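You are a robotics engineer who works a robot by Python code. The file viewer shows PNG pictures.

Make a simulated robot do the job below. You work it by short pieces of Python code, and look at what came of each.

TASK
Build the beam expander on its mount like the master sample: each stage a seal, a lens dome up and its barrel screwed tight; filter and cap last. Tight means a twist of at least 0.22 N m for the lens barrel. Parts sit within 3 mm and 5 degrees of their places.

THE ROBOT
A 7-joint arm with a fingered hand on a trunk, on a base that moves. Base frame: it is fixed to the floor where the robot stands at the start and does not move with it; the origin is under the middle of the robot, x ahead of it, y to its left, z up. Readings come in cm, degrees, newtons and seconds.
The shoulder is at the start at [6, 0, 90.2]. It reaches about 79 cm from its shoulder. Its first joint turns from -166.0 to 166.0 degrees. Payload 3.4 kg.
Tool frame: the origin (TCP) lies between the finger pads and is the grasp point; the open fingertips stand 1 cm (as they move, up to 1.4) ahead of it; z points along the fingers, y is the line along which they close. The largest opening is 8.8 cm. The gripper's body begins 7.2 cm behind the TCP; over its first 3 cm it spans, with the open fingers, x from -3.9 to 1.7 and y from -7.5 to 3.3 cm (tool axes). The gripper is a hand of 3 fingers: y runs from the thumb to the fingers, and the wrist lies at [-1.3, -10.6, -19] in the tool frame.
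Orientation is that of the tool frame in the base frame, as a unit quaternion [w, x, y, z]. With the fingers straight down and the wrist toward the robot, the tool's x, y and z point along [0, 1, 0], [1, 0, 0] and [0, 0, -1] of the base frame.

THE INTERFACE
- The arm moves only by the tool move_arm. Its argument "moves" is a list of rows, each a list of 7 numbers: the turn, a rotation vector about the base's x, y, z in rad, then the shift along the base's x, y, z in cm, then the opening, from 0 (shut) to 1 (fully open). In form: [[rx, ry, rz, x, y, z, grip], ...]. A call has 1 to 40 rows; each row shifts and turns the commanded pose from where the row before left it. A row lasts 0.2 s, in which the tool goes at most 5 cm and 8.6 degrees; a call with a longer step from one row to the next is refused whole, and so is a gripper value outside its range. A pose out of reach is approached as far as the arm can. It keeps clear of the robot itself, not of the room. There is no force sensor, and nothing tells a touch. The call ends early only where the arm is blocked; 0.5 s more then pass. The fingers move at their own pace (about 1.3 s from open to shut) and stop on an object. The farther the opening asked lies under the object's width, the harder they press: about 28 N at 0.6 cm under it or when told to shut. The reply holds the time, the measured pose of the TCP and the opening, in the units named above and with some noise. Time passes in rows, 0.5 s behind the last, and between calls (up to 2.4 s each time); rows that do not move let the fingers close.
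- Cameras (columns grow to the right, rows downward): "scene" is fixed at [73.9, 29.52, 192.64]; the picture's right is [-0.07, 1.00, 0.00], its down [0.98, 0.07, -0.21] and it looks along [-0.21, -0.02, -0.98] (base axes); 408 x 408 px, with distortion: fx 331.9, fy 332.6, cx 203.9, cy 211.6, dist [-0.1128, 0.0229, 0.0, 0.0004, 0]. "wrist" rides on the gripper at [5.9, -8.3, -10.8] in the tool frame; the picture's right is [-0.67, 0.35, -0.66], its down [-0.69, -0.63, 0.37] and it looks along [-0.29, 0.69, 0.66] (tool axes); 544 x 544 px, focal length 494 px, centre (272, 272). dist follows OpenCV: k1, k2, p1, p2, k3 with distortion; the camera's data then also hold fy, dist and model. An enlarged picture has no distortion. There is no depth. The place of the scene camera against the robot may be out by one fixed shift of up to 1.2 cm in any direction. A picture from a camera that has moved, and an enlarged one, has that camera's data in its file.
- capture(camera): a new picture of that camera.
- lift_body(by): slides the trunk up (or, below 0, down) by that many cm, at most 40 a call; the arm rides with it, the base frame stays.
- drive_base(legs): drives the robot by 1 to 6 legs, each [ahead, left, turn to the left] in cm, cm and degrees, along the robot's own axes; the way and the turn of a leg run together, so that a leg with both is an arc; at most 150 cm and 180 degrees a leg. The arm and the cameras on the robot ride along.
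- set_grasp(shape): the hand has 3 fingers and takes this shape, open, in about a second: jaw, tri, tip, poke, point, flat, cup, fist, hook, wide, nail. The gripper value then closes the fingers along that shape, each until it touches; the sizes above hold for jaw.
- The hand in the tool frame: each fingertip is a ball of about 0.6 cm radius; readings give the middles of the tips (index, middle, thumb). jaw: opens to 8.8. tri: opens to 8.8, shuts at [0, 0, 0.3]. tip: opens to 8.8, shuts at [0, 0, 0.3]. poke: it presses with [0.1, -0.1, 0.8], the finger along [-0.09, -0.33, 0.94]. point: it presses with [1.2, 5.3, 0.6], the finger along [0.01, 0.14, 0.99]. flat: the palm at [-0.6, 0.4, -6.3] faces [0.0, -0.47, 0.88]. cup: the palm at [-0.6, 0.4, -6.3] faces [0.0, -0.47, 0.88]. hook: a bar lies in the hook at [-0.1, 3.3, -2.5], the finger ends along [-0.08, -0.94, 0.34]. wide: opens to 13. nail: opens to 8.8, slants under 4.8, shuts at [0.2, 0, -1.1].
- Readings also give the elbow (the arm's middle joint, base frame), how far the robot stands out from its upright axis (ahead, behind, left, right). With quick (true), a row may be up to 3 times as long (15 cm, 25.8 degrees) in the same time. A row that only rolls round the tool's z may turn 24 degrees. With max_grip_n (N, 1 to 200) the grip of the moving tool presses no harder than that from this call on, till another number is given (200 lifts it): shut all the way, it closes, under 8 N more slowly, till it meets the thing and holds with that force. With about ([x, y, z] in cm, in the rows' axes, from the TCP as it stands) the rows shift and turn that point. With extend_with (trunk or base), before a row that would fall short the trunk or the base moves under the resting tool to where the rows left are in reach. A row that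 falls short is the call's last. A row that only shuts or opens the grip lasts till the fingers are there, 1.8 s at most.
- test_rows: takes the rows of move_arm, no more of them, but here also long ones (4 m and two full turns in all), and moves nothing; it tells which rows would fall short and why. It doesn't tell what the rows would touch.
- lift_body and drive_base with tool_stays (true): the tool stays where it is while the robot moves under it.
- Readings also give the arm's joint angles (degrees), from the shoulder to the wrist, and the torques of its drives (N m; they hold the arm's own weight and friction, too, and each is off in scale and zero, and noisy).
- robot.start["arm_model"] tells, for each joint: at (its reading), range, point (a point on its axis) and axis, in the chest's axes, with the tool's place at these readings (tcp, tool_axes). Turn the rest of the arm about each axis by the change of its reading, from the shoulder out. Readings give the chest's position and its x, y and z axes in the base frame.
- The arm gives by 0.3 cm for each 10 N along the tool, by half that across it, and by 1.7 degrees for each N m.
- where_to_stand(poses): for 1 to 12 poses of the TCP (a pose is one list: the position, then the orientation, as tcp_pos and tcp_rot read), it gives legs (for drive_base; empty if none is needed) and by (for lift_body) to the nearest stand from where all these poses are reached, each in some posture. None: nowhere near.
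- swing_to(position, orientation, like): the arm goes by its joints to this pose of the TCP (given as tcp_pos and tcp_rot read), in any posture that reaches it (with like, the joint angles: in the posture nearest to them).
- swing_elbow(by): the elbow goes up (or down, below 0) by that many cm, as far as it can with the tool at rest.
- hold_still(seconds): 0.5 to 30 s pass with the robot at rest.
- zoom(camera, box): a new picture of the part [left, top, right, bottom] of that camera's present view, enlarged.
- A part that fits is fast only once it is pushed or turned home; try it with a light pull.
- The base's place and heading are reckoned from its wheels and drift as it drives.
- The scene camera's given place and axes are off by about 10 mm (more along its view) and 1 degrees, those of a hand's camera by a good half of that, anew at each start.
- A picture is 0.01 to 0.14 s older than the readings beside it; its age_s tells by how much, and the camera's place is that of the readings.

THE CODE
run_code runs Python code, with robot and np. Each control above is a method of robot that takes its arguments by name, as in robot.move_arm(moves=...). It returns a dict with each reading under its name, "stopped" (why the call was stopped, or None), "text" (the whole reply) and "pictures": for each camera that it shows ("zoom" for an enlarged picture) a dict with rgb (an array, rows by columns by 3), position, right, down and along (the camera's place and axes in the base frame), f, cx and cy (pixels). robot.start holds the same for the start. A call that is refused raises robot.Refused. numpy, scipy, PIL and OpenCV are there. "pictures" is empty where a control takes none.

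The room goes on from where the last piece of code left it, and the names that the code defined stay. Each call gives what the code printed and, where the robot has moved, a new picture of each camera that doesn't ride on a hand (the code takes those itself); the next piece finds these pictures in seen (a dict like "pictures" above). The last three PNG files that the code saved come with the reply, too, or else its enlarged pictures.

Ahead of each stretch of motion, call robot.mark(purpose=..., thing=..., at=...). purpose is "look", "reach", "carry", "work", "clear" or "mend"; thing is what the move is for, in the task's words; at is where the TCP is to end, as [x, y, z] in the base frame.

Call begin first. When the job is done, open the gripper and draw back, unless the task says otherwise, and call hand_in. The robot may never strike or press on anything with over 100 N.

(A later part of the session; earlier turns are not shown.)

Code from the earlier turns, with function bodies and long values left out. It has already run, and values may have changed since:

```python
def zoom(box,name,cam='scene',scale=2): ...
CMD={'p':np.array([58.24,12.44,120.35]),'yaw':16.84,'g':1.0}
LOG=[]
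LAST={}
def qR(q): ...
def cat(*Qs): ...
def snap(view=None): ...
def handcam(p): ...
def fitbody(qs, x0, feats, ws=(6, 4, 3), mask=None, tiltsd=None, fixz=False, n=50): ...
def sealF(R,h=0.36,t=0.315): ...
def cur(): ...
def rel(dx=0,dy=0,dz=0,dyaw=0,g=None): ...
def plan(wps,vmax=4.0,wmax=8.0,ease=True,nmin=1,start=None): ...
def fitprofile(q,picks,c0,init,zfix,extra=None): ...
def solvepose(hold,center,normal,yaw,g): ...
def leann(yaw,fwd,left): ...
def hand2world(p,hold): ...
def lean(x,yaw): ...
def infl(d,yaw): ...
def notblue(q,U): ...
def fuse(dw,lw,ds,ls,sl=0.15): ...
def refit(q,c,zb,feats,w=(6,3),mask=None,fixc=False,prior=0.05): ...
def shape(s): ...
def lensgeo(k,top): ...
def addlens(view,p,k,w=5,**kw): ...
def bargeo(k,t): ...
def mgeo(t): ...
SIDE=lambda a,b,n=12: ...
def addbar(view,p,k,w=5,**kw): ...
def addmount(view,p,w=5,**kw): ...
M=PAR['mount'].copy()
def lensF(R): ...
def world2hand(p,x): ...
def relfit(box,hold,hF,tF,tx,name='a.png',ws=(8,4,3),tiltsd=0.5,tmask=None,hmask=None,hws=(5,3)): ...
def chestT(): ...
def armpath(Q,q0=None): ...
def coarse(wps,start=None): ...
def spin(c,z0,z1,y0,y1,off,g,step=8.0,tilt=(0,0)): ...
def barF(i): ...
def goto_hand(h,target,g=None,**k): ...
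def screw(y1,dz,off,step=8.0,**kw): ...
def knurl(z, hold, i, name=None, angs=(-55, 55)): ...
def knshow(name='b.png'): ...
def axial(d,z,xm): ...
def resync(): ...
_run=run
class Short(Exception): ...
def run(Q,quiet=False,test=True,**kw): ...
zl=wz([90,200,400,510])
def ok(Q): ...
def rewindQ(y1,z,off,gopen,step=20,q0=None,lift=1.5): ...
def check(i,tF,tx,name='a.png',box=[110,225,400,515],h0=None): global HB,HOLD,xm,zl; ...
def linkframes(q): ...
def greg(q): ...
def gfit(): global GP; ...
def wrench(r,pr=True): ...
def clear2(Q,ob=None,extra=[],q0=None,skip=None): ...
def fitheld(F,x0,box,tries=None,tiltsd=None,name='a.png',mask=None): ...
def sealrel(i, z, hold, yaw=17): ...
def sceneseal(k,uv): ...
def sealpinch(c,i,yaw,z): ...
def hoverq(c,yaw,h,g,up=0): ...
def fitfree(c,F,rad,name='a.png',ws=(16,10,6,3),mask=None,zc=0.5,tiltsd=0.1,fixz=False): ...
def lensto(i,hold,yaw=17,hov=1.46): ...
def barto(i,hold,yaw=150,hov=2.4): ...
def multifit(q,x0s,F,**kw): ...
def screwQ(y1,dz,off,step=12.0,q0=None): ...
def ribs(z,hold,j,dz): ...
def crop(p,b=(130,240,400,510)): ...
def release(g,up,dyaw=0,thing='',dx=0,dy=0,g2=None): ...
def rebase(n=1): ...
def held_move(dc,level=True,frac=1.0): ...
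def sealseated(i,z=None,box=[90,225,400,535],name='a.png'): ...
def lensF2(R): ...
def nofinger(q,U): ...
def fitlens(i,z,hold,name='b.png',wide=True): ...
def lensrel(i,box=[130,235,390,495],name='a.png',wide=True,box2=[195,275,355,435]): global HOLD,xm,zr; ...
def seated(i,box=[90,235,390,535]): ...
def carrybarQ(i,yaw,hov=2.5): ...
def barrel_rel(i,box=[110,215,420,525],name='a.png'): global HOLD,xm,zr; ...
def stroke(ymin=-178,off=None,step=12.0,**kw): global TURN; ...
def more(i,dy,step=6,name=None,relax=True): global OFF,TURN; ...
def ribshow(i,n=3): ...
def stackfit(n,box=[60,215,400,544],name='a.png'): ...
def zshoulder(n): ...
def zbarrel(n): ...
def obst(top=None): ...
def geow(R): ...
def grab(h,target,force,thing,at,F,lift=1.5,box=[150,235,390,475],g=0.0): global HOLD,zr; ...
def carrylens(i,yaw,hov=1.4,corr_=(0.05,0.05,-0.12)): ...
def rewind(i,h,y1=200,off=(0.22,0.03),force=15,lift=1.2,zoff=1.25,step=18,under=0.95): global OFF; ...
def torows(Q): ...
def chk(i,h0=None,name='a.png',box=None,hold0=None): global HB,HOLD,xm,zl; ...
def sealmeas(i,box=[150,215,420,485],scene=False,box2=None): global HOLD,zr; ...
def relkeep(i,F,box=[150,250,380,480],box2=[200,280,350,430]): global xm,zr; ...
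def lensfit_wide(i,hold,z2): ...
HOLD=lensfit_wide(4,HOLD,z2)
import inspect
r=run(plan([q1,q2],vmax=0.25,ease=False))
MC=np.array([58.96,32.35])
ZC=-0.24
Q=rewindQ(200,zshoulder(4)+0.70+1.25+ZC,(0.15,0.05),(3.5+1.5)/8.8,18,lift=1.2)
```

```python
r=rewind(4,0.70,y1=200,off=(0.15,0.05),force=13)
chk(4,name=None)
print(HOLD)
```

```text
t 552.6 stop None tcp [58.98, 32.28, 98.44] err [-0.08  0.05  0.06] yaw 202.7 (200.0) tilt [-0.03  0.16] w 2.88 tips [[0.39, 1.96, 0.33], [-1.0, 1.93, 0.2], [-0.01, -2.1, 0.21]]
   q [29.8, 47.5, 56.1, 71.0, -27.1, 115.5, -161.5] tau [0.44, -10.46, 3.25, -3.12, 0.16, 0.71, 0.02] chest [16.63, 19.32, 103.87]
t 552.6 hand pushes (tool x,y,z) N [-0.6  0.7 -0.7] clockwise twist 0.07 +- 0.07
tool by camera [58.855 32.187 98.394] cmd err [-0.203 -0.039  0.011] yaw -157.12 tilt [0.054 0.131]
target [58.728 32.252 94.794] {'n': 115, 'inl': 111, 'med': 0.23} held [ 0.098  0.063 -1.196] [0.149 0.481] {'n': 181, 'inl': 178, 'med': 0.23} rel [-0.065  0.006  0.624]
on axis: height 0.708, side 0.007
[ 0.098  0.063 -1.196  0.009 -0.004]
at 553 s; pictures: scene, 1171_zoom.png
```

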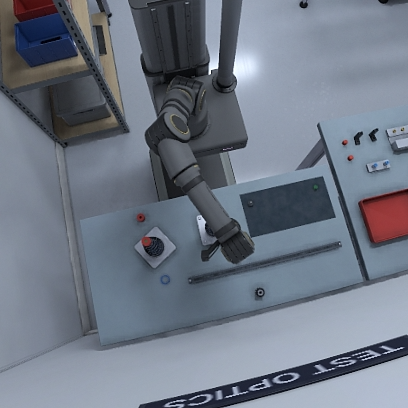

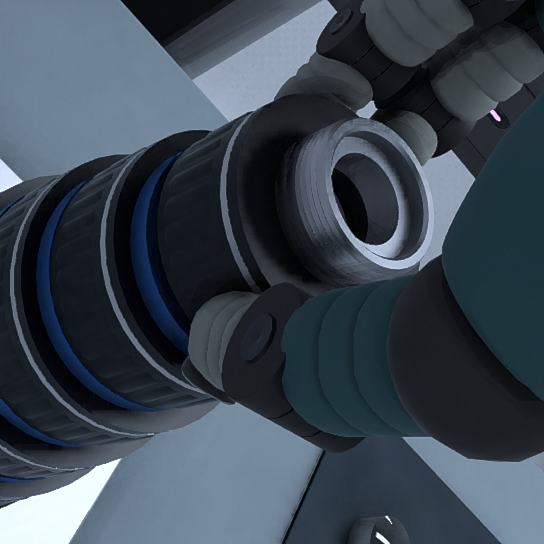

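```python
CMD['yaw']=202.6;OFF=np.array([0.15,0.05])
r=stroke(ymin=-170);chk(4,name=None);print(r['elbow'])
```

```text
stroke 202.6 -> -170.0
t 559.6 stop None tcp [58.99, 32.28, 98.34] err [-0.05  0.07  0.06] yaw -169.7 (-170.0) tilt [ 0.19 -0.31] w 2.71 tips [[0.39, 1.96, 0.33], [-1.0, 1.93, 0.2], [-0.1, -2.18, 0.18]]
   q [148.4, -47.1, 126.1, 70.4, 28.4, 115.7, 166.3] tau [1.75, 11.9, -4.15, -2.84, -0.77, 0.85, 0.13] chest [16.65, 19.37, 103.85]
t 559.6 hand pushes (tool x,y,z) N [ 2.8  1.2 -1.5] clockwise twist 0.10 +- 0.07
turned 747.6
tool by camera [58.805 32.281 98.339] cmd err [-0.23   0.07   0.063] yaw -169.69 tilt [-0.024 -0.309]
target [58.705 32.355 94.813] {'n': 111, 'inl': 105, 'med': 0.22} held [ 0.088  0.054 -1.226] [0.166 0.659] {'n': 191, 'inl': 182, 'med': 0.23} rel [-0.065  0.019  0.52 ]
on axis: height 0.607, side 0.008
[38.2, 34.27, 120.14]
at 560 s; pictures: scene, 1177_zoom.png
```

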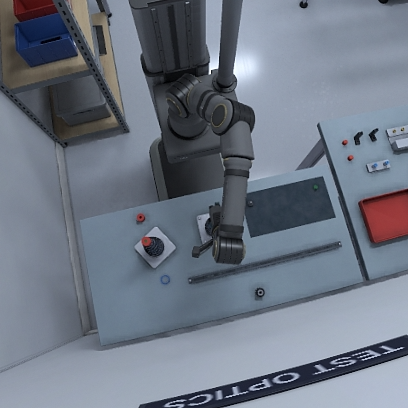

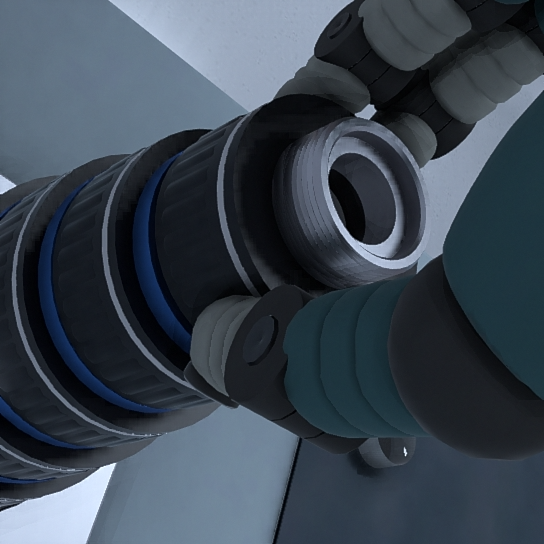

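```python
r=rewind(4,0.60,y1=205,off=(0.13,0.05),force=13)
r=stroke(ymin=-171);chk(4,name=None);print(r['elbow'])
```

```text
t 567.4 stop None tcp [59.02, 32.25, 98.32] err [-0.04 -0.    0.04] yaw 205.5 (205.0) tilt [0.06 0.1 ] w 2.77 tips [[0.56, 1.87, 0.33], [-0.95, 2.08, 0.3], [0.04, -2.14, 0.29]]
   q [29.1, 46.7, 54.9, 71.7, -27.6, 115.1, -164.2] tau [0.61, -10.02, 2.75, -2.78, 0.11, 0.92, 0.0] chest [16.72, 19.38, 103.87]
t 567.4 hand pushes (tool x,y,z) N [-0.2  2.1  0.4] clockwise twist 0.02 +- 0.07
stroke 205.0 -> -171.0
t 574.4 stop None tcp [59.12, 32.14, 98.13] err [ 0.09 -0.09 -0.05] yaw -170.3 (-171.0) tilt [ 0.19 -0.31] w 2.81 tips [[0.42, 1.89, 0.26], [-0.87, 2.04, 0.29], [0.04, -2.14, 0.21]]
   q [148.8, -47.0, 126.6, 70.5, 28.5, 115.5, 167.1] tau [0.71, 11.52, -3.31, -3.04, -0.12, 0.59, 0.01] chest [16.68, 19.4, 103.92]
t 574.4 hand pushes (tool x,y,z) N [0.2 0.1 0.1] clockwise twist 0.09 +- 0.07
turned 1123.6
tool by camera [58.987 32.079 98.246] cmd err [-0.042 -0.15   0.071] yaw -170.47 tilt [ 0.091 -0.35 ]
target [58.847 32.264 94.842] {'n': 110, 'inl': 99, 'med': 0.23} held [ 0.179  0.054 -1.179] [-0.08   0.502] {'n': 198, 'inl': 185, 'med': 0.25} rel [-0.037 -0.     0.444]
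on axis: height 0.487, side 0.015
[37.93, 34.5, 120.24]
at 574 s; pictures: scene, 1186_zoom.png
```

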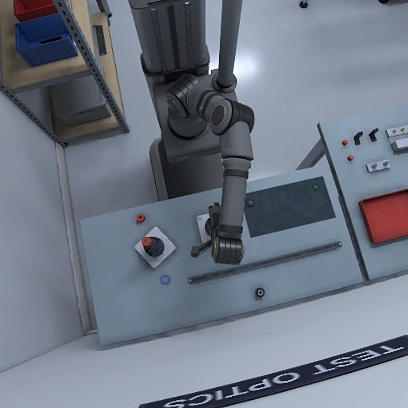

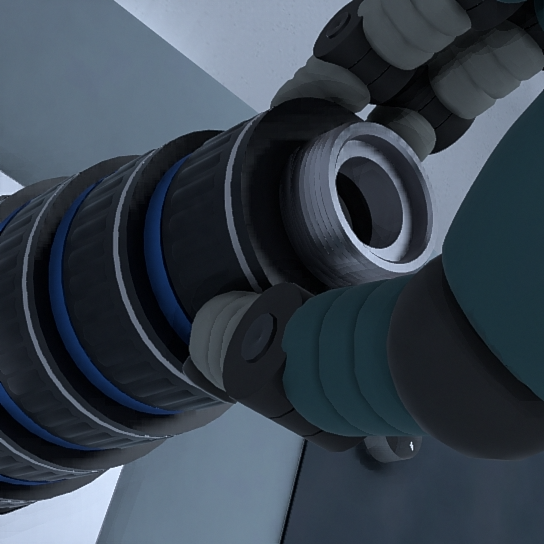

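```python
r=rewind(4,0.485,y1=205,off=(0.06,0.02),force=26,under=1.35)
chk(4,name=None)
```

```text
t 582.3 stop None tcp [58.97, 32.22, 98.03] err [-0.03 -0.08 -0.14] yaw 205.3 (205.0) tilt [0.18 0.29] w 2.5 tips [[0.37, 1.84, 0.31], [-0.9, 1.79, 0.24], [-0.13, -2.12, 0.21]]
   q [30.8, 48.4, 58.5, 72.3, -29.6, 115.3, -162.3] tau [0.68, -10.36, 3.16, -2.66, 0.18, 1.13, 0.04] chest [16.72, 19.38, 103.91]
t 582.3 hand pushes (tool x,y,z) N [-0.2  2.8 -0.8] clockwise twist 0.04 +- 0.07
tool by camera [58.867 32.26  97.94 ] cmd err [-0.136 -0.044 -0.228] yaw -154.68 tilt [0.23  0.378]
target [58.795 32.264 94.681] {'n': 111, 'inl': 100, 'med': 0.22} held [ 0.001  0.018 -1.043] [0.022 0.315] {'n': 199, 'inl': 178, 'med': 0.26} rel [-0.04  -0.007  0.435]
on axis: height 0.484, side 0.013
at 582 s; pictures: scene, 1192_zoom.png
```

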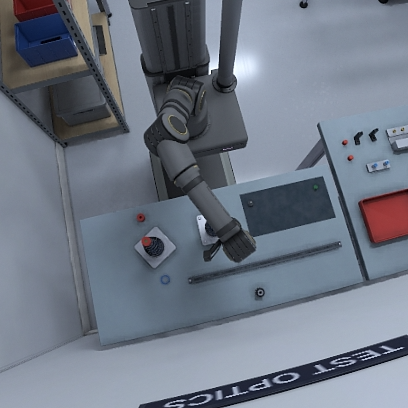

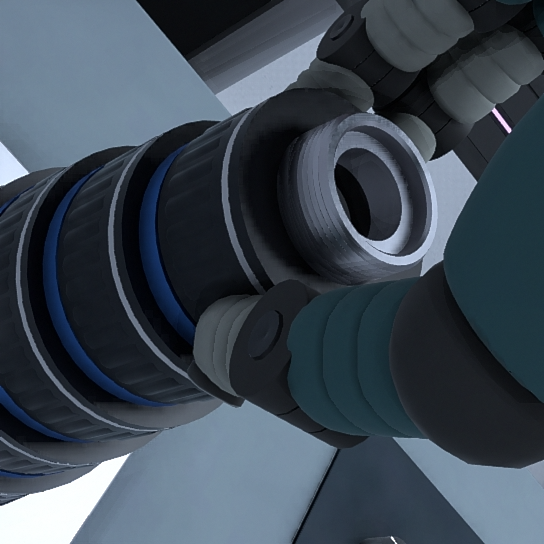

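```python
r=stroke(ymin=-75);chk(4,name=None);ZL=[zl];print(r['elbow'])
```

```text
stroke 205.0 -> -75.0
t 588.4 stop None tcp [58.96, 32.25, 98.05] err [-0.05 -0.13 -0.04] yaw -74.7 (-75.0) tilt [0.08 0.24] w 2.5 tips [[0.73, 1.99, 0.3], [-1.02, 1.85, 0.19], [-0.17, -2.03, 0.18]]
   q [102.6, -69.4, 80.2, 103.6, 34.7, 77.4, 65.3] tau [0.03, 8.68, -7.85, -1.96, -0.76, -0.21, 0.1] chest [16.67, 19.42, 103.84]
t 588.4 hand pushes (tool x,y,z) N [-1.  -0.7 -5.3] clockwise twist 0.06 +- 0.09
turned 1403.6
tool by camera [58.828 32.295 98.084] cmd err [-0.185 -0.09  -0.004] yaw -74.60 tilt [-0.003  0.203]
target [58.915 32.12  94.842] {'n': 102, 'inl': 101, 'med': 0.03} held [-0.103  0.077 -1.027] [ 0.034 -0.099] {'n': 208, 'inl': 199, 'med': 0.3} rel [0.017 0.033 0.435]
on axis: height 0.388, side 0.006
[23.93, 45.42, 113.42]
at 588 s; pictures: scene, 1198_zoom.png
```

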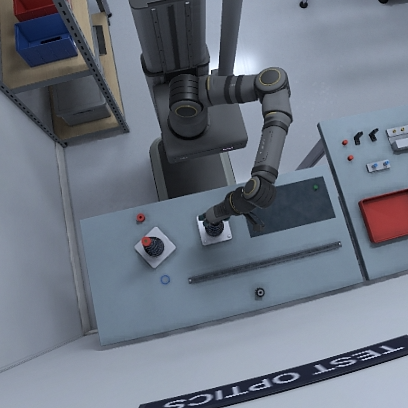

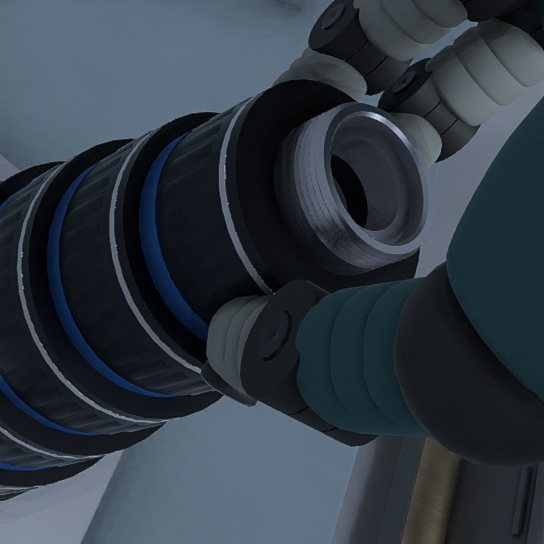

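```python
tw=more(4,22,step=5.5,relax=False)
```

```text
t 589.8 stop None tcp [58.94, 32.31, 98.07] err [-0.08 -0.05 -0.01] yaw -96.4 (-97.0) tilt [0.25 0.33] w 2.39 tips [[0.73, 1.99, 0.3], [-1.04, 1.71, 0.29], [-0.17, -2.03, 0.18]]
   q [111.6, -69.0, 84.3, 92.9, 32.1, 91.4, 84.9] tau [1.6, 9.56, -7.85, -2.48, -0.96, -0.49, 0.29] chest [16.52, 19.38, 104.03]
t 589.8 hand pushes (tool x,y,z) N [ 3.2  0.5 -4.4] clockwise twist 0.25 +- 0.09
turned 1425.6
tool by camera [58.897 32.38  98.06 ] cmd err [-0.125  0.018 -0.021] yaw -96.43 tilt [0.194 0.263]
target [58.944 32.22  94.759] {'n': 104, 'inl': 101, 'med': 0.22} held [-0.14   0.036 -1.088] [ 0.001 -0.424] {'n': 216, 'inl': 208, 'med': 0.29} rel [0.04  0.028 0.433]
on axis: height 0.372, side 0.013
at 590 s; pictures: scene, 1203_zoom.png
```

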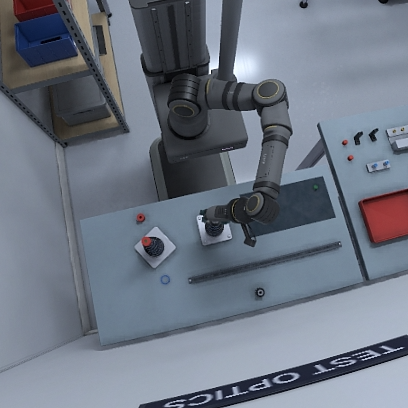

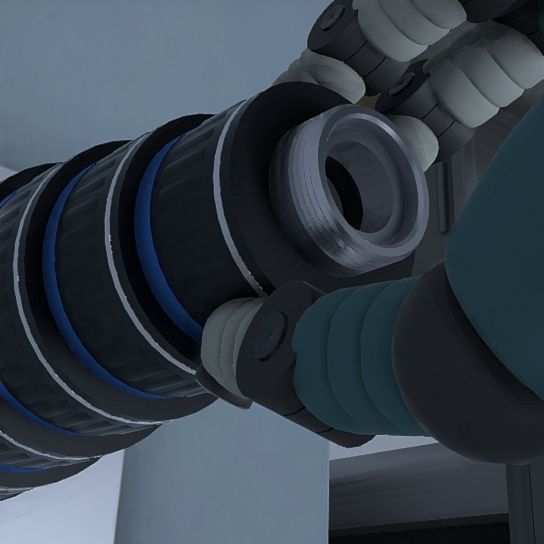

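```python
tw=more(4,24,step=6,relax=False);ribshow(4)
```

```text
t 591.1 stop None tcp [58.95, 32.32, 98.04] err [-0.07 -0.02 -0.03] yaw -120.3 (-121.0) tilt [0.39 0.13] w 2.48 tips [[0.49, 2.06, 0.35], [-0.97, 1.76, 0.19], [-0.13, -2.12, 0.23]]
   q [122.1, -64.6, 92.3, 82.2, 29.8, 104.4, 108.1] tau [2.48, 10.98, -7.34, -2.2, -1.15, -0.24, 0.4] chest [16.59, 19.4, 103.87]
t 591.1 hand pushes (tool x,y,z) N [ 4.5  0.4 -3.7] clockwise twist 0.37 +- 0.08
turned 1449.6
tool by camera [58.84  32.27  98.195] cmd err [-0.181 -0.066  0.121] yaw -120.22 tilt [0.303 0.038]
target [58.842 32.13  94.913] {'n': 107, 'inl': 104, 'med': 0.19} held [-0.15  -0.005 -1.067] [-0.129 -0.451] {'n': 215, 'inl': 194, 'med': 0.24} rel [0.055 0.012 0.436]
on axis: height 0.366, side 0.014
at 591 s; pictures: scene, b.png
```

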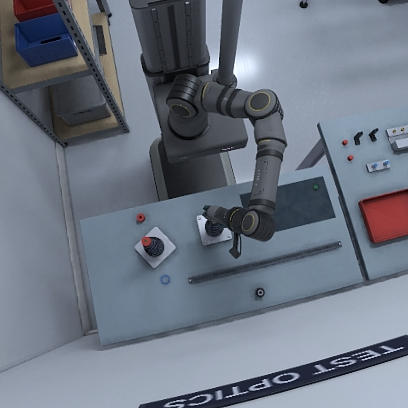

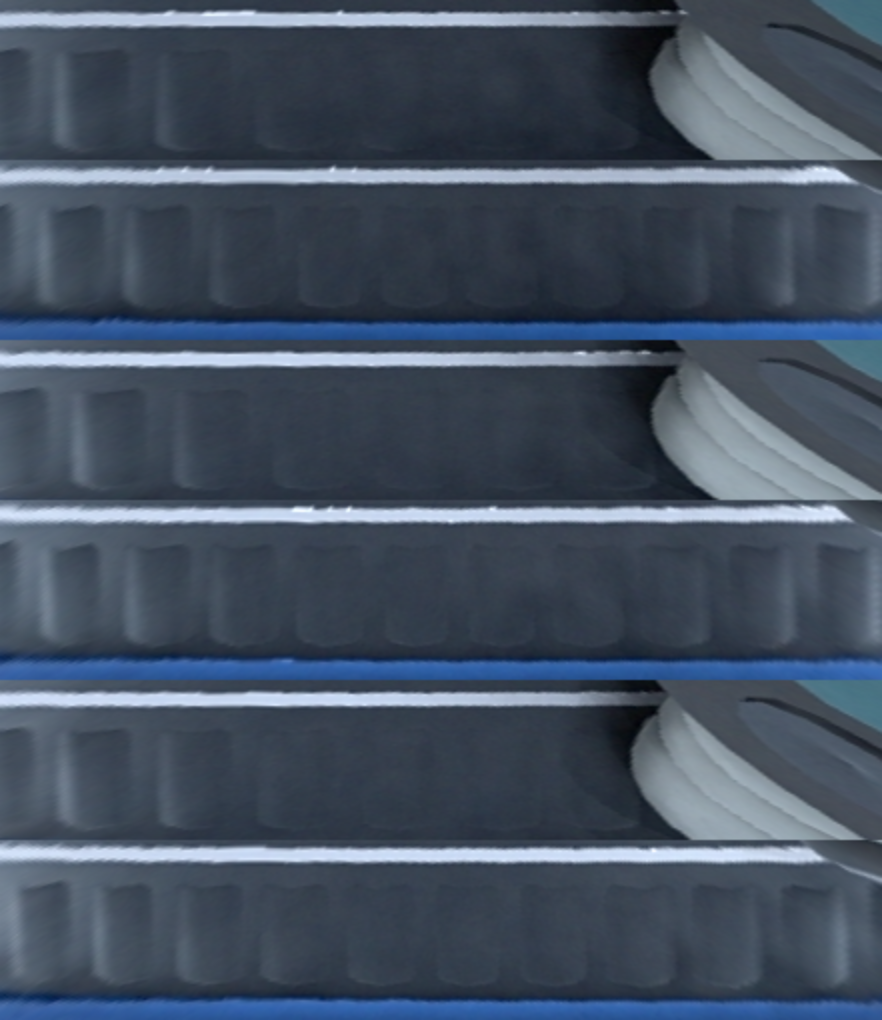

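```python
tw=more(4,18,step=6,relax=False);ribshow(4)
```

```text
t 592.2 stop None tcp [58.97, 32.31, 98.04] err [-0.04 -0.01 -0.03] yaw -138.0 (-139.0) tilt [ 0.42 -0.19] w 2.49 tips [[0.53, 1.83, 0.3], [-0.87, 1.78, 0.19], [-0.24, -2.09, 0.15]]
   q [130.0, -61.1, 99.4, 76.1, 30.6, 112.0, 126.2] tau [2.11, 11.76, -6.54, -2.01, -1.09, 0.42, 0.37] chest [16.63, 19.41, 103.93]
t 592.2 hand pushes (tool x,y,z) N [ 2.8  0.8 -3.5] clockwise twist 0.37 +- 0.08
turned 1467.6
tool by camera [58.883 32.283 98.076] cmd err [-0.131 -0.034  0.006] yaw -138.03 tilt [ 0.375 -0.213]
target [58.842 32.185 94.798] {'n': 105, 'inl': 101, 'med': 0.17} held [-0.121 -0.033 -1.064] [-0.207 -0.393] {'n': 211, 'inl': 201, 'med': 0.25} rel [ 0.057 -0.003  0.436]
on axis: height 0.363, side 0.011
at 592 s; pictures: scene, b.png
```

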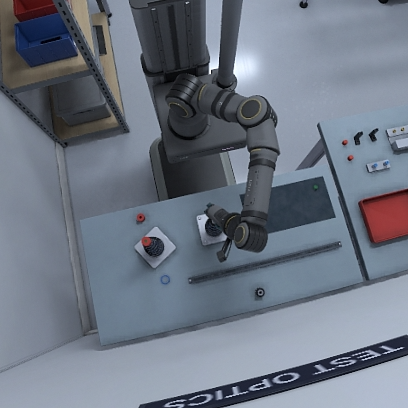

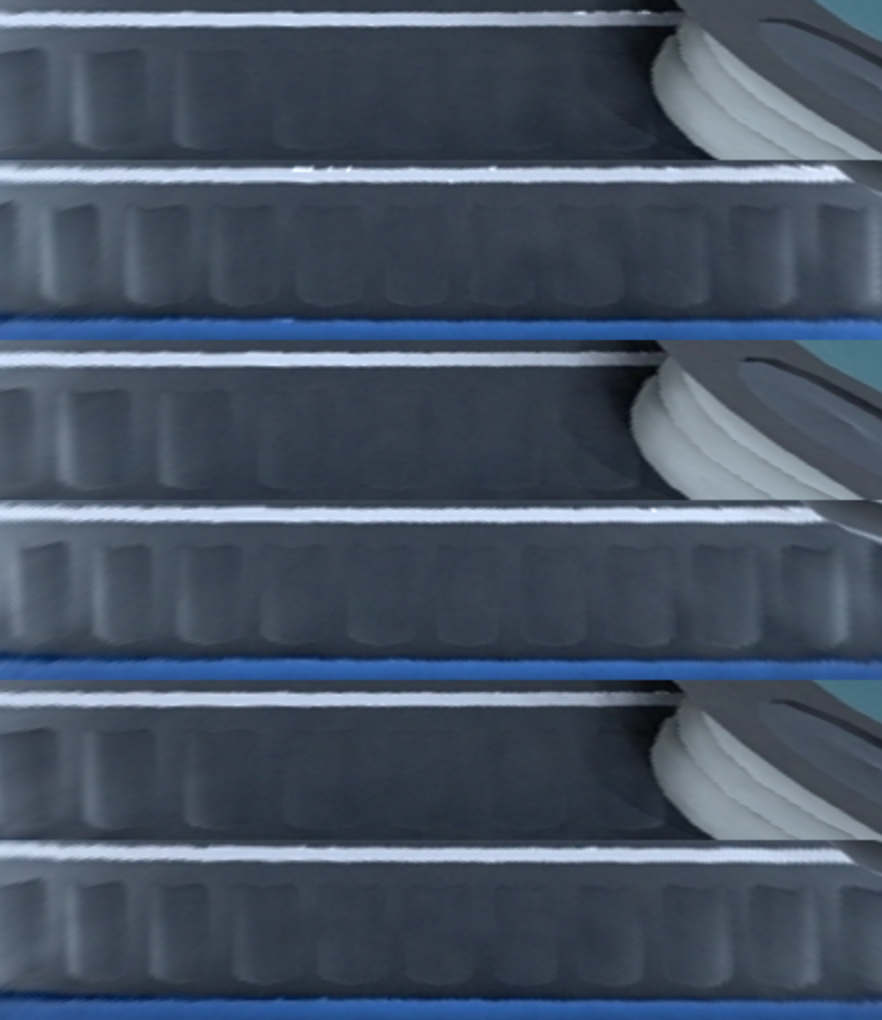

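```python
tw=more(4,16,step=5.5,relax=False);ribshow(4)
```

```text
t 593.3 stop None tcp [59.01, 32.17, 98.09] err [ 0.01 -0.13  0.03] yaw -154.4 (-155.0) tilt [0.63 0.14] w 2.54 tips [[0.45, 1.85, 0.31], [-0.81, 1.88, 0.16], [0.31, -2.1, 0.3]]
   q [138.7, -53.6, 111.8, 72.5, 29.3, 115.0, 146.3] tau [0.71, 11.75, -4.54, -2.48, -0.24, 1.07, 0.22] chest [16.67, 19.25, 103.75]
t 593.3 hand pushes (tool x,y,z) N [-0.7  1.1 -1.9] clockwise twist 0.35 +- 0.07
turned 1483.6
tool by camera [58.875 32.098 98.05 ] cmd err [-0.128 -0.206 -0.015] yaw -154.38 tilt [0.577 0.12 ]
target [58.771 32.234 94.813] {'n': 115, 'inl': 107, 'med': 0.23} held [ 0.101 -0.058 -1.055] [-0.415 -0.177] {'n': 200, 'inl': 197, 'med': 0.26} rel [ 0.022 -0.02   0.403]
on axis: height 0.371, side 0.017
at 593 s; pictures: scene, b.png
```

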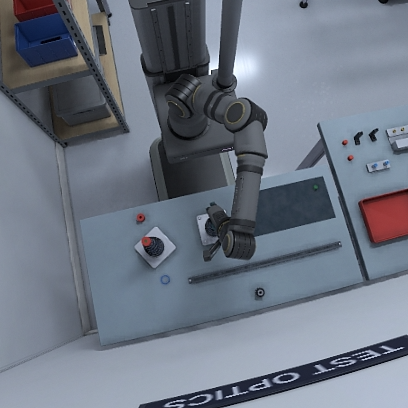

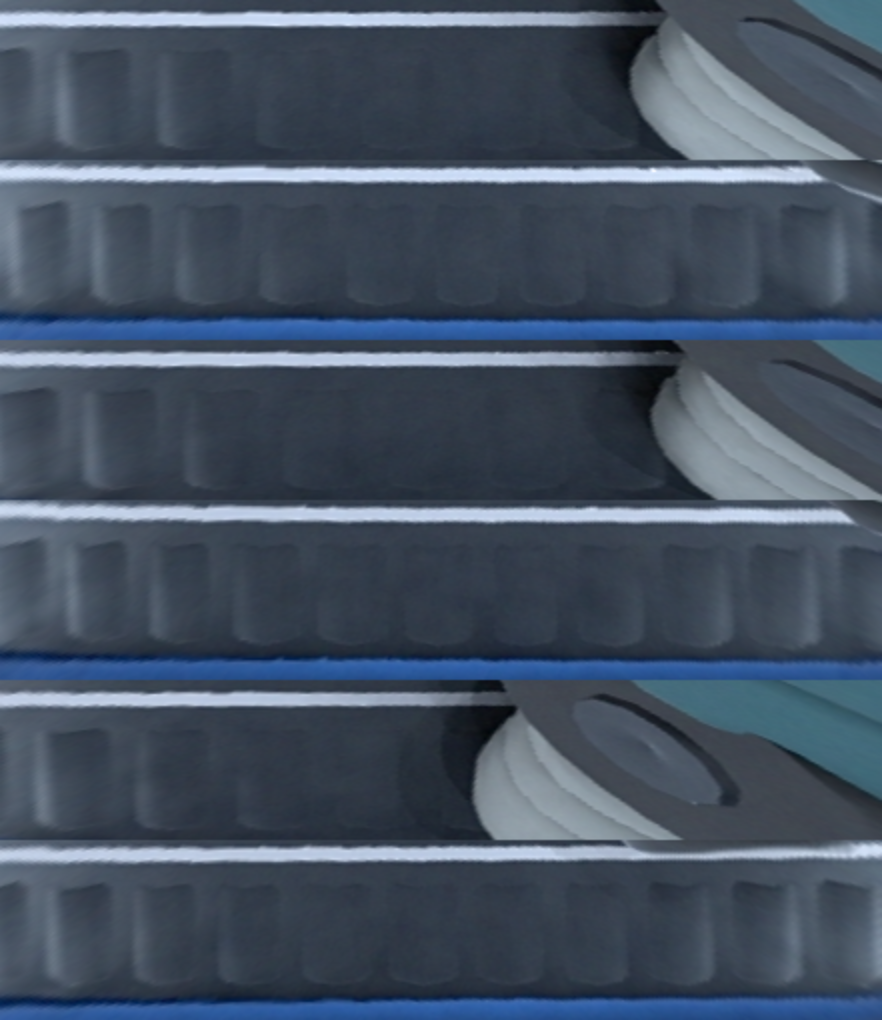

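```python
r=release(0.6,3.5,14,'fifth lens barrel')
stackfit(4)
e=rebase();print(r['elbow'])
```

```text
t 596.2 stop None tcp [58.95, 32.19, 101.61] err [-0.05 -0.11  0.05] yaw -140.6 (-141.0) tilt [-0.05  0.15] w 5.14 tips [[0.51, 3.18, 0.34], [-0.93, 3.23, 0.38], [0.08, -3.28, 0.21]]
   q [136.5, -48.1, 114.2, 71.0, 18.6, 114.2, 136.6] tau [0.49, 10.12, -3.98, -3.16, -0.37, 0.45, 0.0] chest [16.69, 19.28, 103.93]
tool by camera [ 58.846  32.172 101.647] cmd err [-0.158 -0.132  0.082] yaw -140.61 tilt [-0.072  0.212]
4 [58.796 32.233 96.998] [-0.065  0.479] {'n': 211, 'inl': 210, 'med': 0.24}
3 [58.816 32.227 94.826] [-0.214 -0.197] {'n': 125, 'inl': 116, 'med': 0.22}
on axis: height 0.430, side 0.007
offset [-0.106 -0.123  0.064]
[35.15, 37.07, 120.14]
at 596 s; pictures: scene, a.png
```

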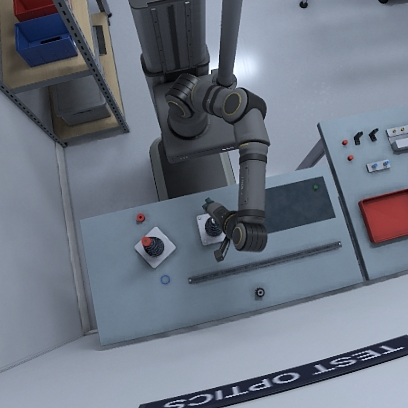

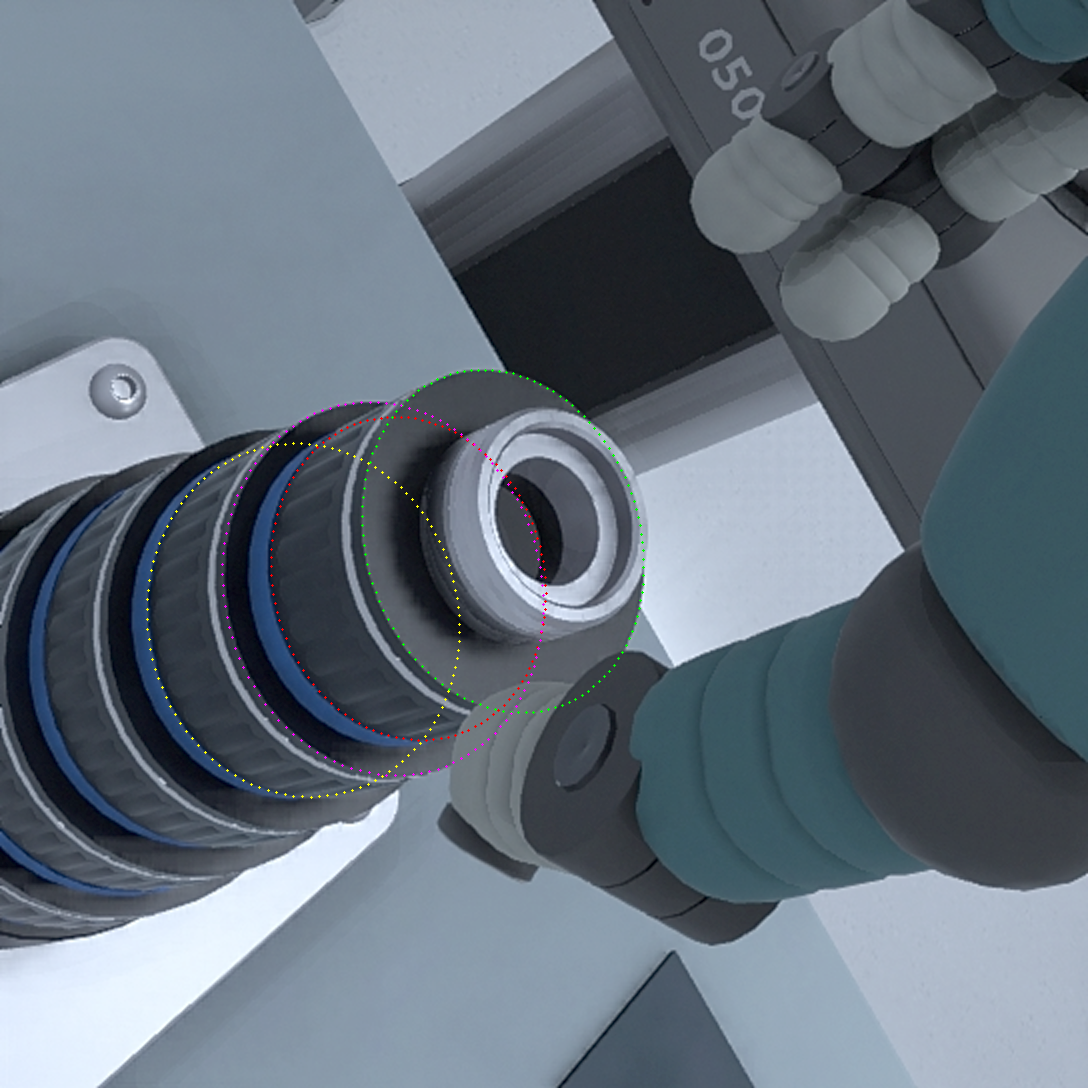

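```python
STAGE=5;LENSON=0
c=np.r_[77.05,17.63,85.03]
for y in (-110,-90,-75,-60,-45):
    q=hoverq(c,y,(-0.05,0,0.42),(2.9+0.85)/8.8,2.2);q0=cur()
    W=[np.r_[q0[:2]+(q[:2]-q0[:2])*0.3+[1,1],q0[2]-0.3,q0[3]+(y-q0[3])*0.35,0.8,0,0],np.r_[q[:2]+[-2,3],q[2]+5,y+(q0[3]-y)*0.12,q[4],0,0],q]
    Q=plan(W,vmax=3.8);qg=q.copy();qg[2]-=2.2
    print(y,q,clear2(cat(Q,np.array([q,qg])),skip=(2,len(Q)+2)),ok(Q))
z=zoom([130,250,200,310],'a.png')
```

```text
-110 [  77.003   17.647   86.81  -110.       0.426    0.       0.   ] ('n', 10, 'sample', (3.7, 7, [0, 3.5, -4]), 'stack', (3.6, 0, [0, np.float64(4.059603872230074), 0.0]), 'forearm', (2.2, 10), 'ikerr', 11.37, array([164., -84., 104.,  33.,  40.,  94., 102.])) False
-90 [ 77.     17.63   86.81  -90.      0.426   0.      0.   ] ('n', 11, 'sample', (4.2, 7, [0, 3.5, -4]), 'stack', (2.8, 0, [0, np.float64(3.9604157961964574), 0.0]), 'forearm', (2.2, 11), 'ikerr', 0.35, array([161., -79., 110.,  56.,  32.,  72.,  83.])) True
-75 [ 77.002  17.617  86.81  -75.      0.426   0.      0.   ] ('n', 12, 'sample', (4.6, 7, [0, 3.5, -4]), 'stack', (2.2, 0, [0, np.float64(3.8789368034460128), 0.0]), 'forearm', (2.6, 12), 'ikerr', 0.35, array([155., -75., 111.,  69.,  33.,  58.,  68.])) True
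-60 [ 77.007  17.605  86.81  -60.      0.426   0.      0.   ] ('n', 13, 'sample', (4.7, 13, [-0.8, -3.5, -10]), 'stack', (2.0, 0, [0, np.float64(3.8090807130671878), 0.0]), 'forearm', (2.9, 13), 'ikerr', 0.35, array([151., -71., 112.,  79.,  38.,  45.,  49.])) True
-45 [ 77.015  17.595  86.81  -45.      0.426   0.      0.   ] ('n', 15, 'sample', (3.5, 15, [-1, -6.5, -13.5]), 'stack', (1.7, 0, [0, np.float64(3.7297339191583343), 0.0]), 'forearm', (3.7, 15), 'ikerr', 0.35, array([150., -66., 114.,  87.,  47.,  34.,  25.])) True
at 596 s; pictures: scene, a.png
```

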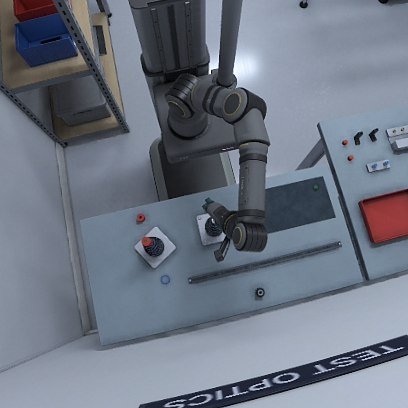

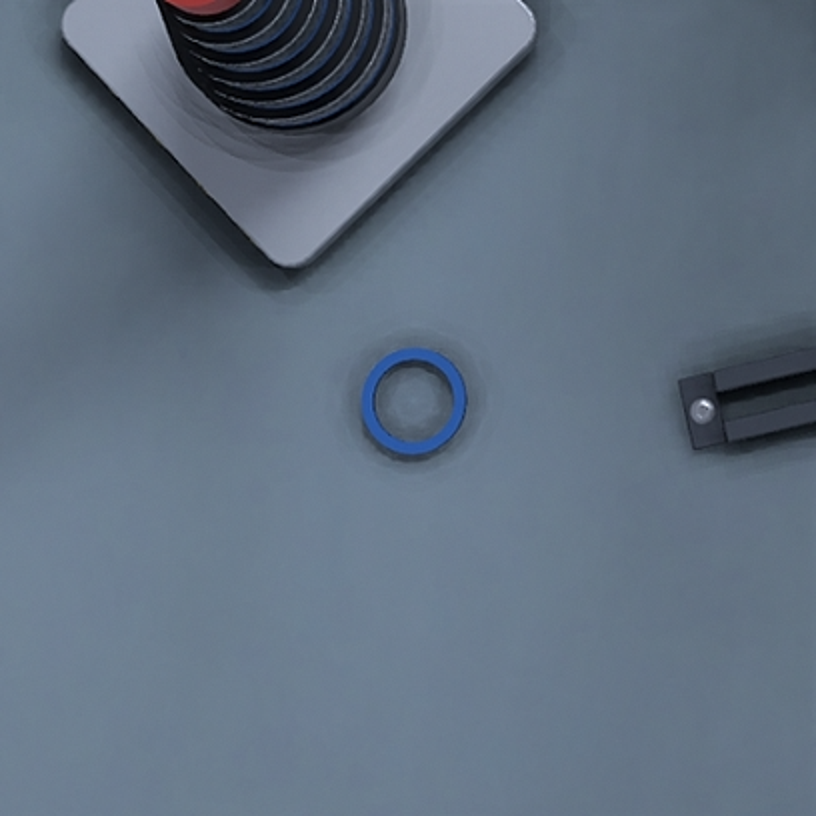

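```python
xs=sceneseal('seal6',(165.5,279.5));c=np.r_[xs,85.03]
y=-50.;q=hoverq(c,y,(-0.05,0,0.42),(2.9+0.85)/8.8,2.4);qg=q.copy();qg[2]-=2.4
robot.mark(purpose='reach',thing='sixth seal',at=list(map(float,qg[:3])))
shape('nail');q0=cur()
W=[np.r_[q0[:2]+(q[:2]-q0[:2])*0.3+[1.2,1.2],q0[2]-0.1,q0[3]+(y-q0[3])*0.35,0.85,0,0],np.r_[q[:2]+[-1.5,3],q[2]+6,y+(q0[3]-y)*0.12,q[4],0,0],q]
Q=plan(W,vmax=3.8)
print(clear2(cat(Q,np.array([q,qg])),skip=(2,len(Q)+2)),ok(Q))
for (qq,e,pts),s in zip(armpath(Q),Q): print(s[:4].round(1),qq.round(0),pts[3].round(1),pts[5].round(1))
```

```text
seal6 [77.053 17.643] {'n': 100, 'inl': 100, 'med': 0.0}
t 597.1 stop None tcp [58.95, 32.19, 101.61] err [-0.05 -0.11  0.05] yaw -140.6 (-141.0) tilt [0.05 0.1 ] w 8.26 tips [[0.13, 4.97, 0.25], [-0.85, -0.35, -3.49], [0.02, -5.01, 0.09]]
   q [136.5, -48.1, 114.2, 71.0, 18.6, 114.2, 136.7] tau [0.34, 10.45, -4.06, -3.0, -0.37, 0.4, 0.02] chest [16.69, 19.28, 103.93]
('n', 14, 'sample', (4.1, 14, [-0.8, -3.5, -10]), 'stack', (2.5, 0, [0, np.float64(4.7962909156987745), 0.0]), 'forearm', (3.4, 14), 'ikerr', 0.35, array([150., -68., 113.,  85.,  44.,  37.,  33.])) True
[  59.    32.3  101.6 -141. ] [135. -51. 110.  71.  22. 115. 135.] [ 35.3  38.  119.4] [ 66.4  40.  120.5]
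[  59.9   32.   101.6 -136.7] [135. -53. 107.  69.  22. 115. 129.] [ 35.6  38.4 118.7] [ 66.7  40.2 120.5]
[  61.5   31.3  101.5 -128.8] [136. -55. 106.  67.  21. 112. 121.] [ 36.1  38.5 118. ] [ 67.2  40.3 120.5]
[  63.2   30.5  101.5 -120.9] [137. -56. 105.  66.  20. 108. 113.] [ 36.4  38.5 117.7] [ 67.5  40.2 120.5]
[  64.8   29.6  101.5 -113. ] [137. -57. 104.  66.  19. 104. 105.] [ 36.7  38.5 117.4] [ 67.8  39.8 120.5]
[  66.5   28.6  101.4 -105.1] [138. -57. 104.  66.  18.  98.  98.] [ 36.9  38.5 117.3] [ 68.   39.1 120.3]
[ 68.2  27.4 100.8 -97.2] [138. -58. 103.  68.  18.  92.  90.] [ 37.1  38.4 117.2] [ 68.2  38.1 119.7]
[ 69.9  26.2  99.7 -89.3] [139. -58. 103.  70.  19.  84.  83.] [ 37.3  38.4 116.9] [ 68.5  36.7 118.7]
[ 71.6  24.8  98.3 -81.4] [140. -59. 104.  73.  21.  76.  76.] [ 37.7  38.2 116.7] [ 68.8  35.1 117.3]
[ 73.2  23.3  96.5 -73.6] [141. -60. 105.  76.  23.  68.  68.] [ 38.2  38.  116.4] [ 69.   33.1 115.5]
[ 74.7  21.7  94.4 -65.7] [143. -60. 107.  78.  26.  59.  59.] [ 38.8  37.7 116. ] [ 69.2  30.8 113.4]
[ 76.   19.9  91.8 -57.9] [146. -61. 109.  82.  30.  50.  48.] [ 39.7  37.1 115.6] [ 69.3  28.2 110.8]
[ 76.7  18.3  88.5 -52.3] [149. -63. 112.  84.  36.  42.  39.] [ 40.8  36.6 114.6] [ 69.3  25.9 107.5]
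[ 77.   17.6  87.  -50. ] [150. -65. 113.  85.  40.  39.  34.] [ 41.3  36.4 113.9] [ 69.2  24.9 106. ]
at 597 s; pictures: scene, 1233_zoom.png
```

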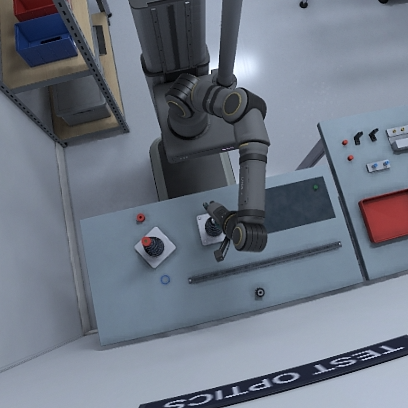

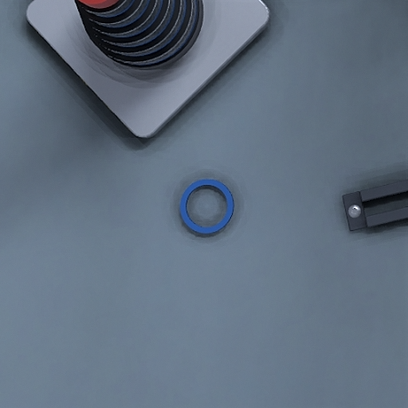

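```python
r=run(Q);print(r['elbow'])
x,h,z=fitfree(c,sealF(1.45,0.37),2.6,zc=0.2)
qg=goto_hand(h,(-0.1,0,0.46));print(qg,clear2(np.array([cur(),qg])))
```

```text
t 600.4 stop None tcp [77.07, 17.49, 87.06] err [ 0.06 -0.12  0.05] yaw -49.6 (-50.0) tilt [0.07 0.15] w 3.75 tips [[0.06, 2.52, -1.07], [-0.84, -0.31, -3.98], [0.12, -2.52, -1.27]]
   q [155.0, -56.8, 123.2, 84.6, 23.1, 35.0, 43.7] tau [0.69, 11.84, -4.86, -2.95, -0.12, -0.32, -0.08] chest [16.77, 19.44, 103.87]
[41.14, 34.04, 116.8]
tool by camera [76.963 17.48  86.942] cmd err [-0.052 -0.131 -0.068] yaw -49.64 tilt [0.008 0.088]
world [76.99  17.544 84.974] {'n': 181, 'inl': 161, 'med': 0.25} hand [-0.103 -0.121 -1.962]
[ 76.939  17.705  84.588 -50.      0.426   0.      0.   ] ('n', 1, 'sample', (4.1, 1, [-0.8, -3.5, -10]), 'stack', (6.8, 1, [-1.3, -10.6, -19]), 'forearm', (3.7, 1), 'ikerr', 0.0, array([152., -64., 117.,  85.,  37.,  35.,  37.]))
at 600 s; pictures: scene, a.png
```

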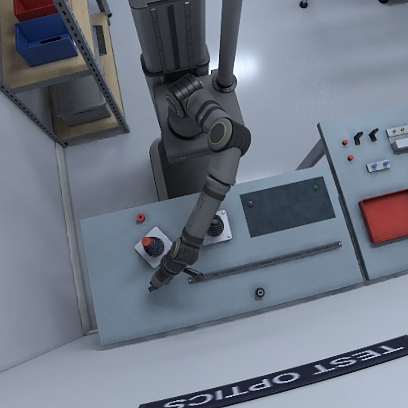

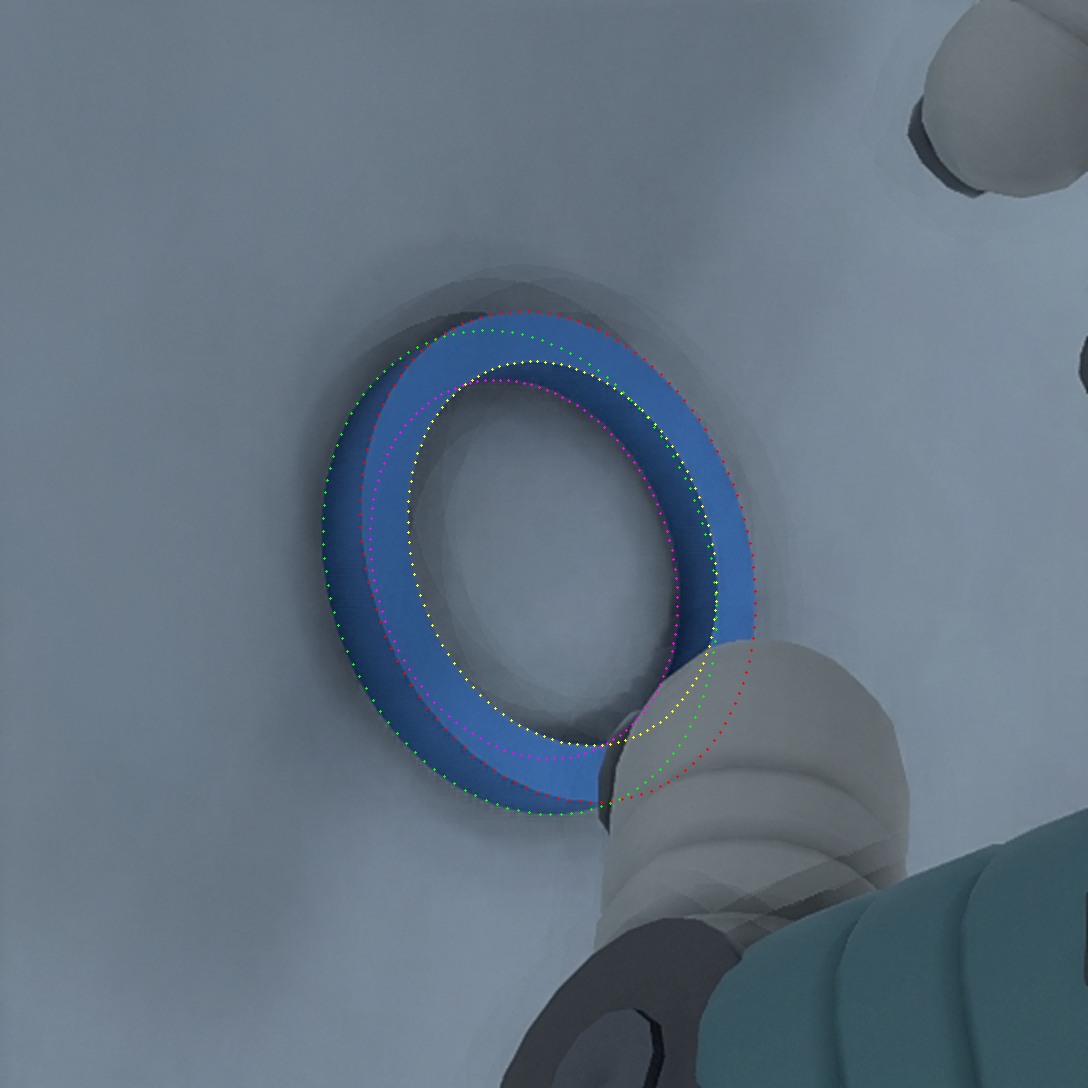

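```python
Q=plan([np.r_[qg[:2],qg[2]+0.8,qg[3:]],qg],vmax=1.0);qc=qg.copy();qc[4]=(2.9-1.2)/8.8
r=run(cat(Q,np.array([qg,qg,qc,qc,qc])),max_grip_n=5)
robot.mark(purpose='carry',thing='sixth seal',at=[float(M[0]),float(M[1]),float(zshoulder(5))])
r=run(plan([rel(0,0,1.6)],vmax=0.8,ease=False))
snap();HOLD,zr=fitheld(sealF(1.45,0.37),np.r_[-0.1,0,0.46,0,0],[195,250,375,430],tries=[np.zeros(5),np.r_[0.12,0,0,0,0],np.r_[0,0,-0.12,0,0],np.r_[0,0,0,0,-0.15],np.r_[0,0,0,0,0.15],np.r_[0,0,0,0.15,0],np.r_[0,0,0,-0.15,0]])
```

```text
t 603.3 stop None tcp [76.84, 17.51, 84.76] err [-0.1  -0.19  0.17] yaw -49.6 (-50.0) tilt [0.18 0.19] w 2.31 tips [[0.23, 1.65, -1.08], [-0.73, -0.35, -4.54], [0.11, -1.89, -1.18]]
   q [154.4, -60.3, 122.8, 85.3, 27.5, 33.0, 42.3] tau [0.55, 10.43, -4.12, -2.11, -0.08, -0.05, 0.02] chest [16.74, 19.44, 103.86]
t 604.2 stop None tcp [76.93, 17.67, 86.23] err [-0.01 -0.03  0.04] yaw -49.6 (-50.0) tilt [0.03 0.25] w 2.22 tips [[0.23, 1.65, -1.02], [-0.72, -0.18, -4.74], [0.11, -1.89, -1.18]]
   q [154.0, -58.9, 121.6, 85.0, 27.0, 34.7, 41.8] tau [0.21, 11.78, -5.23, -2.93, -0.23, -0.16, -0.02] chest [16.78, 19.44, 103.85]
tool by camera [77.011 17.63  86.244] cmd err [ 0.072 -0.075  0.056] yaw -49.66 tilt [0.074 0.197]
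held [-0.362 -0.166  0.36 ] [-0.812  1.316] {'n': 142, 'inl': 110, 'med': 0.32}
at 604 s; pictures: scene, a.png
```

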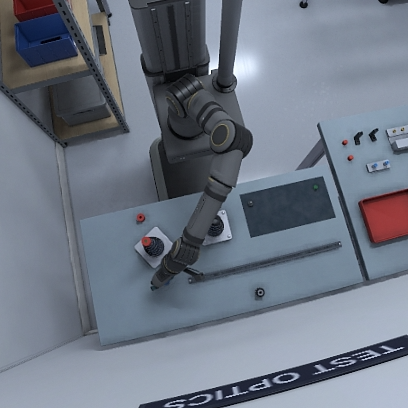

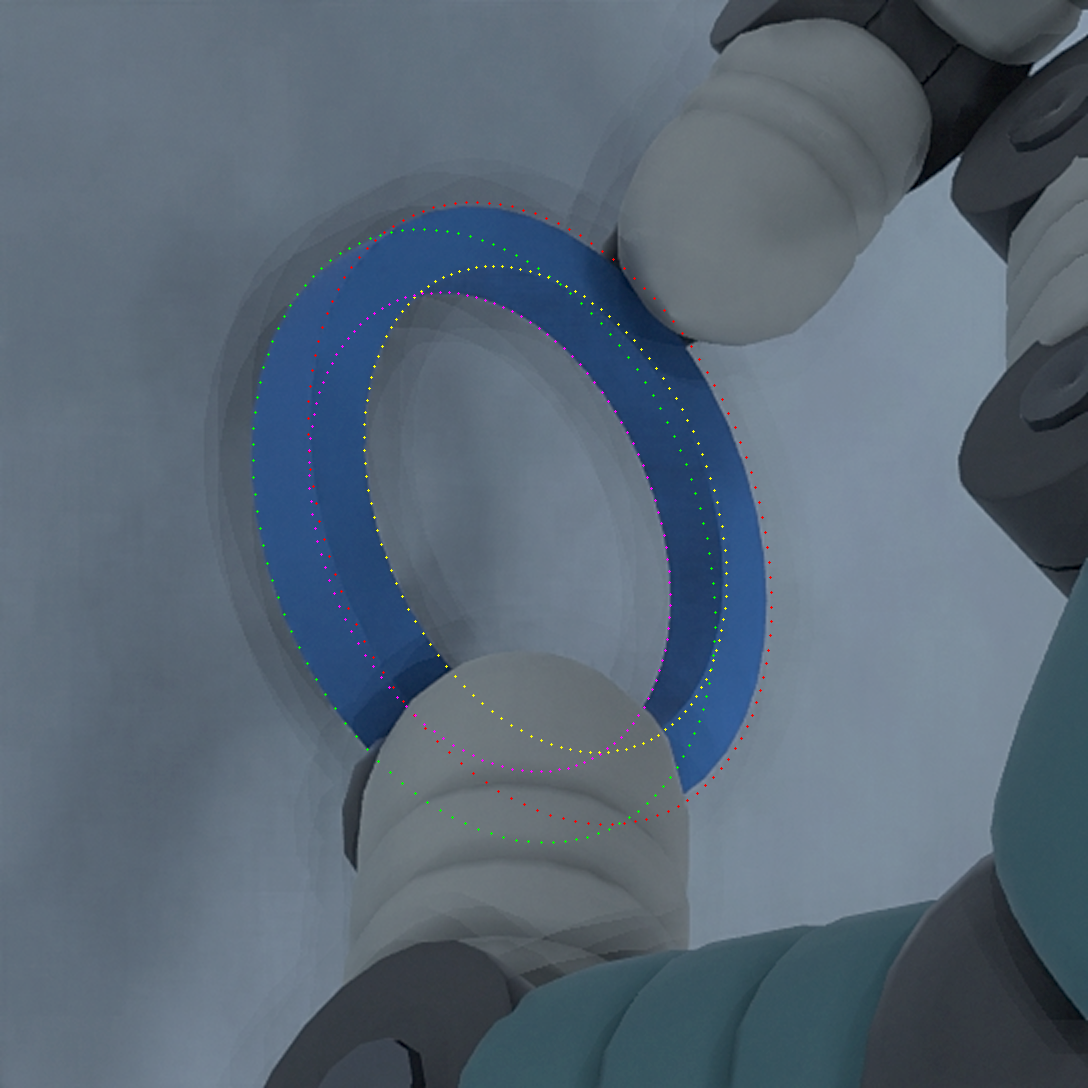

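```python
F=sealF(1.45,0.37);print(F)
hc=handcam(zr)
for st in ([-0.36,-0.17,0.36,0,0],[-0.3,-0.1,0.3,0,0],[-0.25,-0.05,0.3,0,0.1],[-0.25,-0.05,0.3,0,-0.1],[-0.2,0,0.25,0.05,0],[-0.2,0,0.25,-0.05,0]):
    x,info=fitbody(hc,np.array(st,float),F,ws=(10,6,3),tiltsd=10);print(x[:3],np.degrees(x[3:]),info)
```

```text
[(1.45, 0.37, 'far', 'blue', -1, 4), (1.45, 0, 'near', 'nblue', -1, 4), (1.135, 0.37, 'near', 'blue', 1, 4), (1.135, 0, 'far', 'nblue', 1, 4)]
[-0.308 -0.062  0.243] [-0.123  1.285] {'n': 159, 'inl': 106, 'med': 0.58}
[-0.316 -0.083  0.255] [-0.899  1.414] {'n': 159, 'inl': 103, 'med': 0.58}
[-0.309 -0.063  0.244] [-0.126  1.31 ] {'n': 159, 'inl': 96, 'med': 0.56}
[-0.365 -0.173  0.367] [-0.837  1.31 ] {'n': 128, 'inl': 109, 'med': 0.28}
[-0.353 -0.15   0.343] [-0.756  1.255] {'n': 152, 'inl': 112, 'med': 0.42}
[-0.354 -0.152  0.344] [-0.754  1.266] {'n': 152, 'inl': 112, 'med': 0.38}
at 604 s; pictures: none, as the robot has not moved
```

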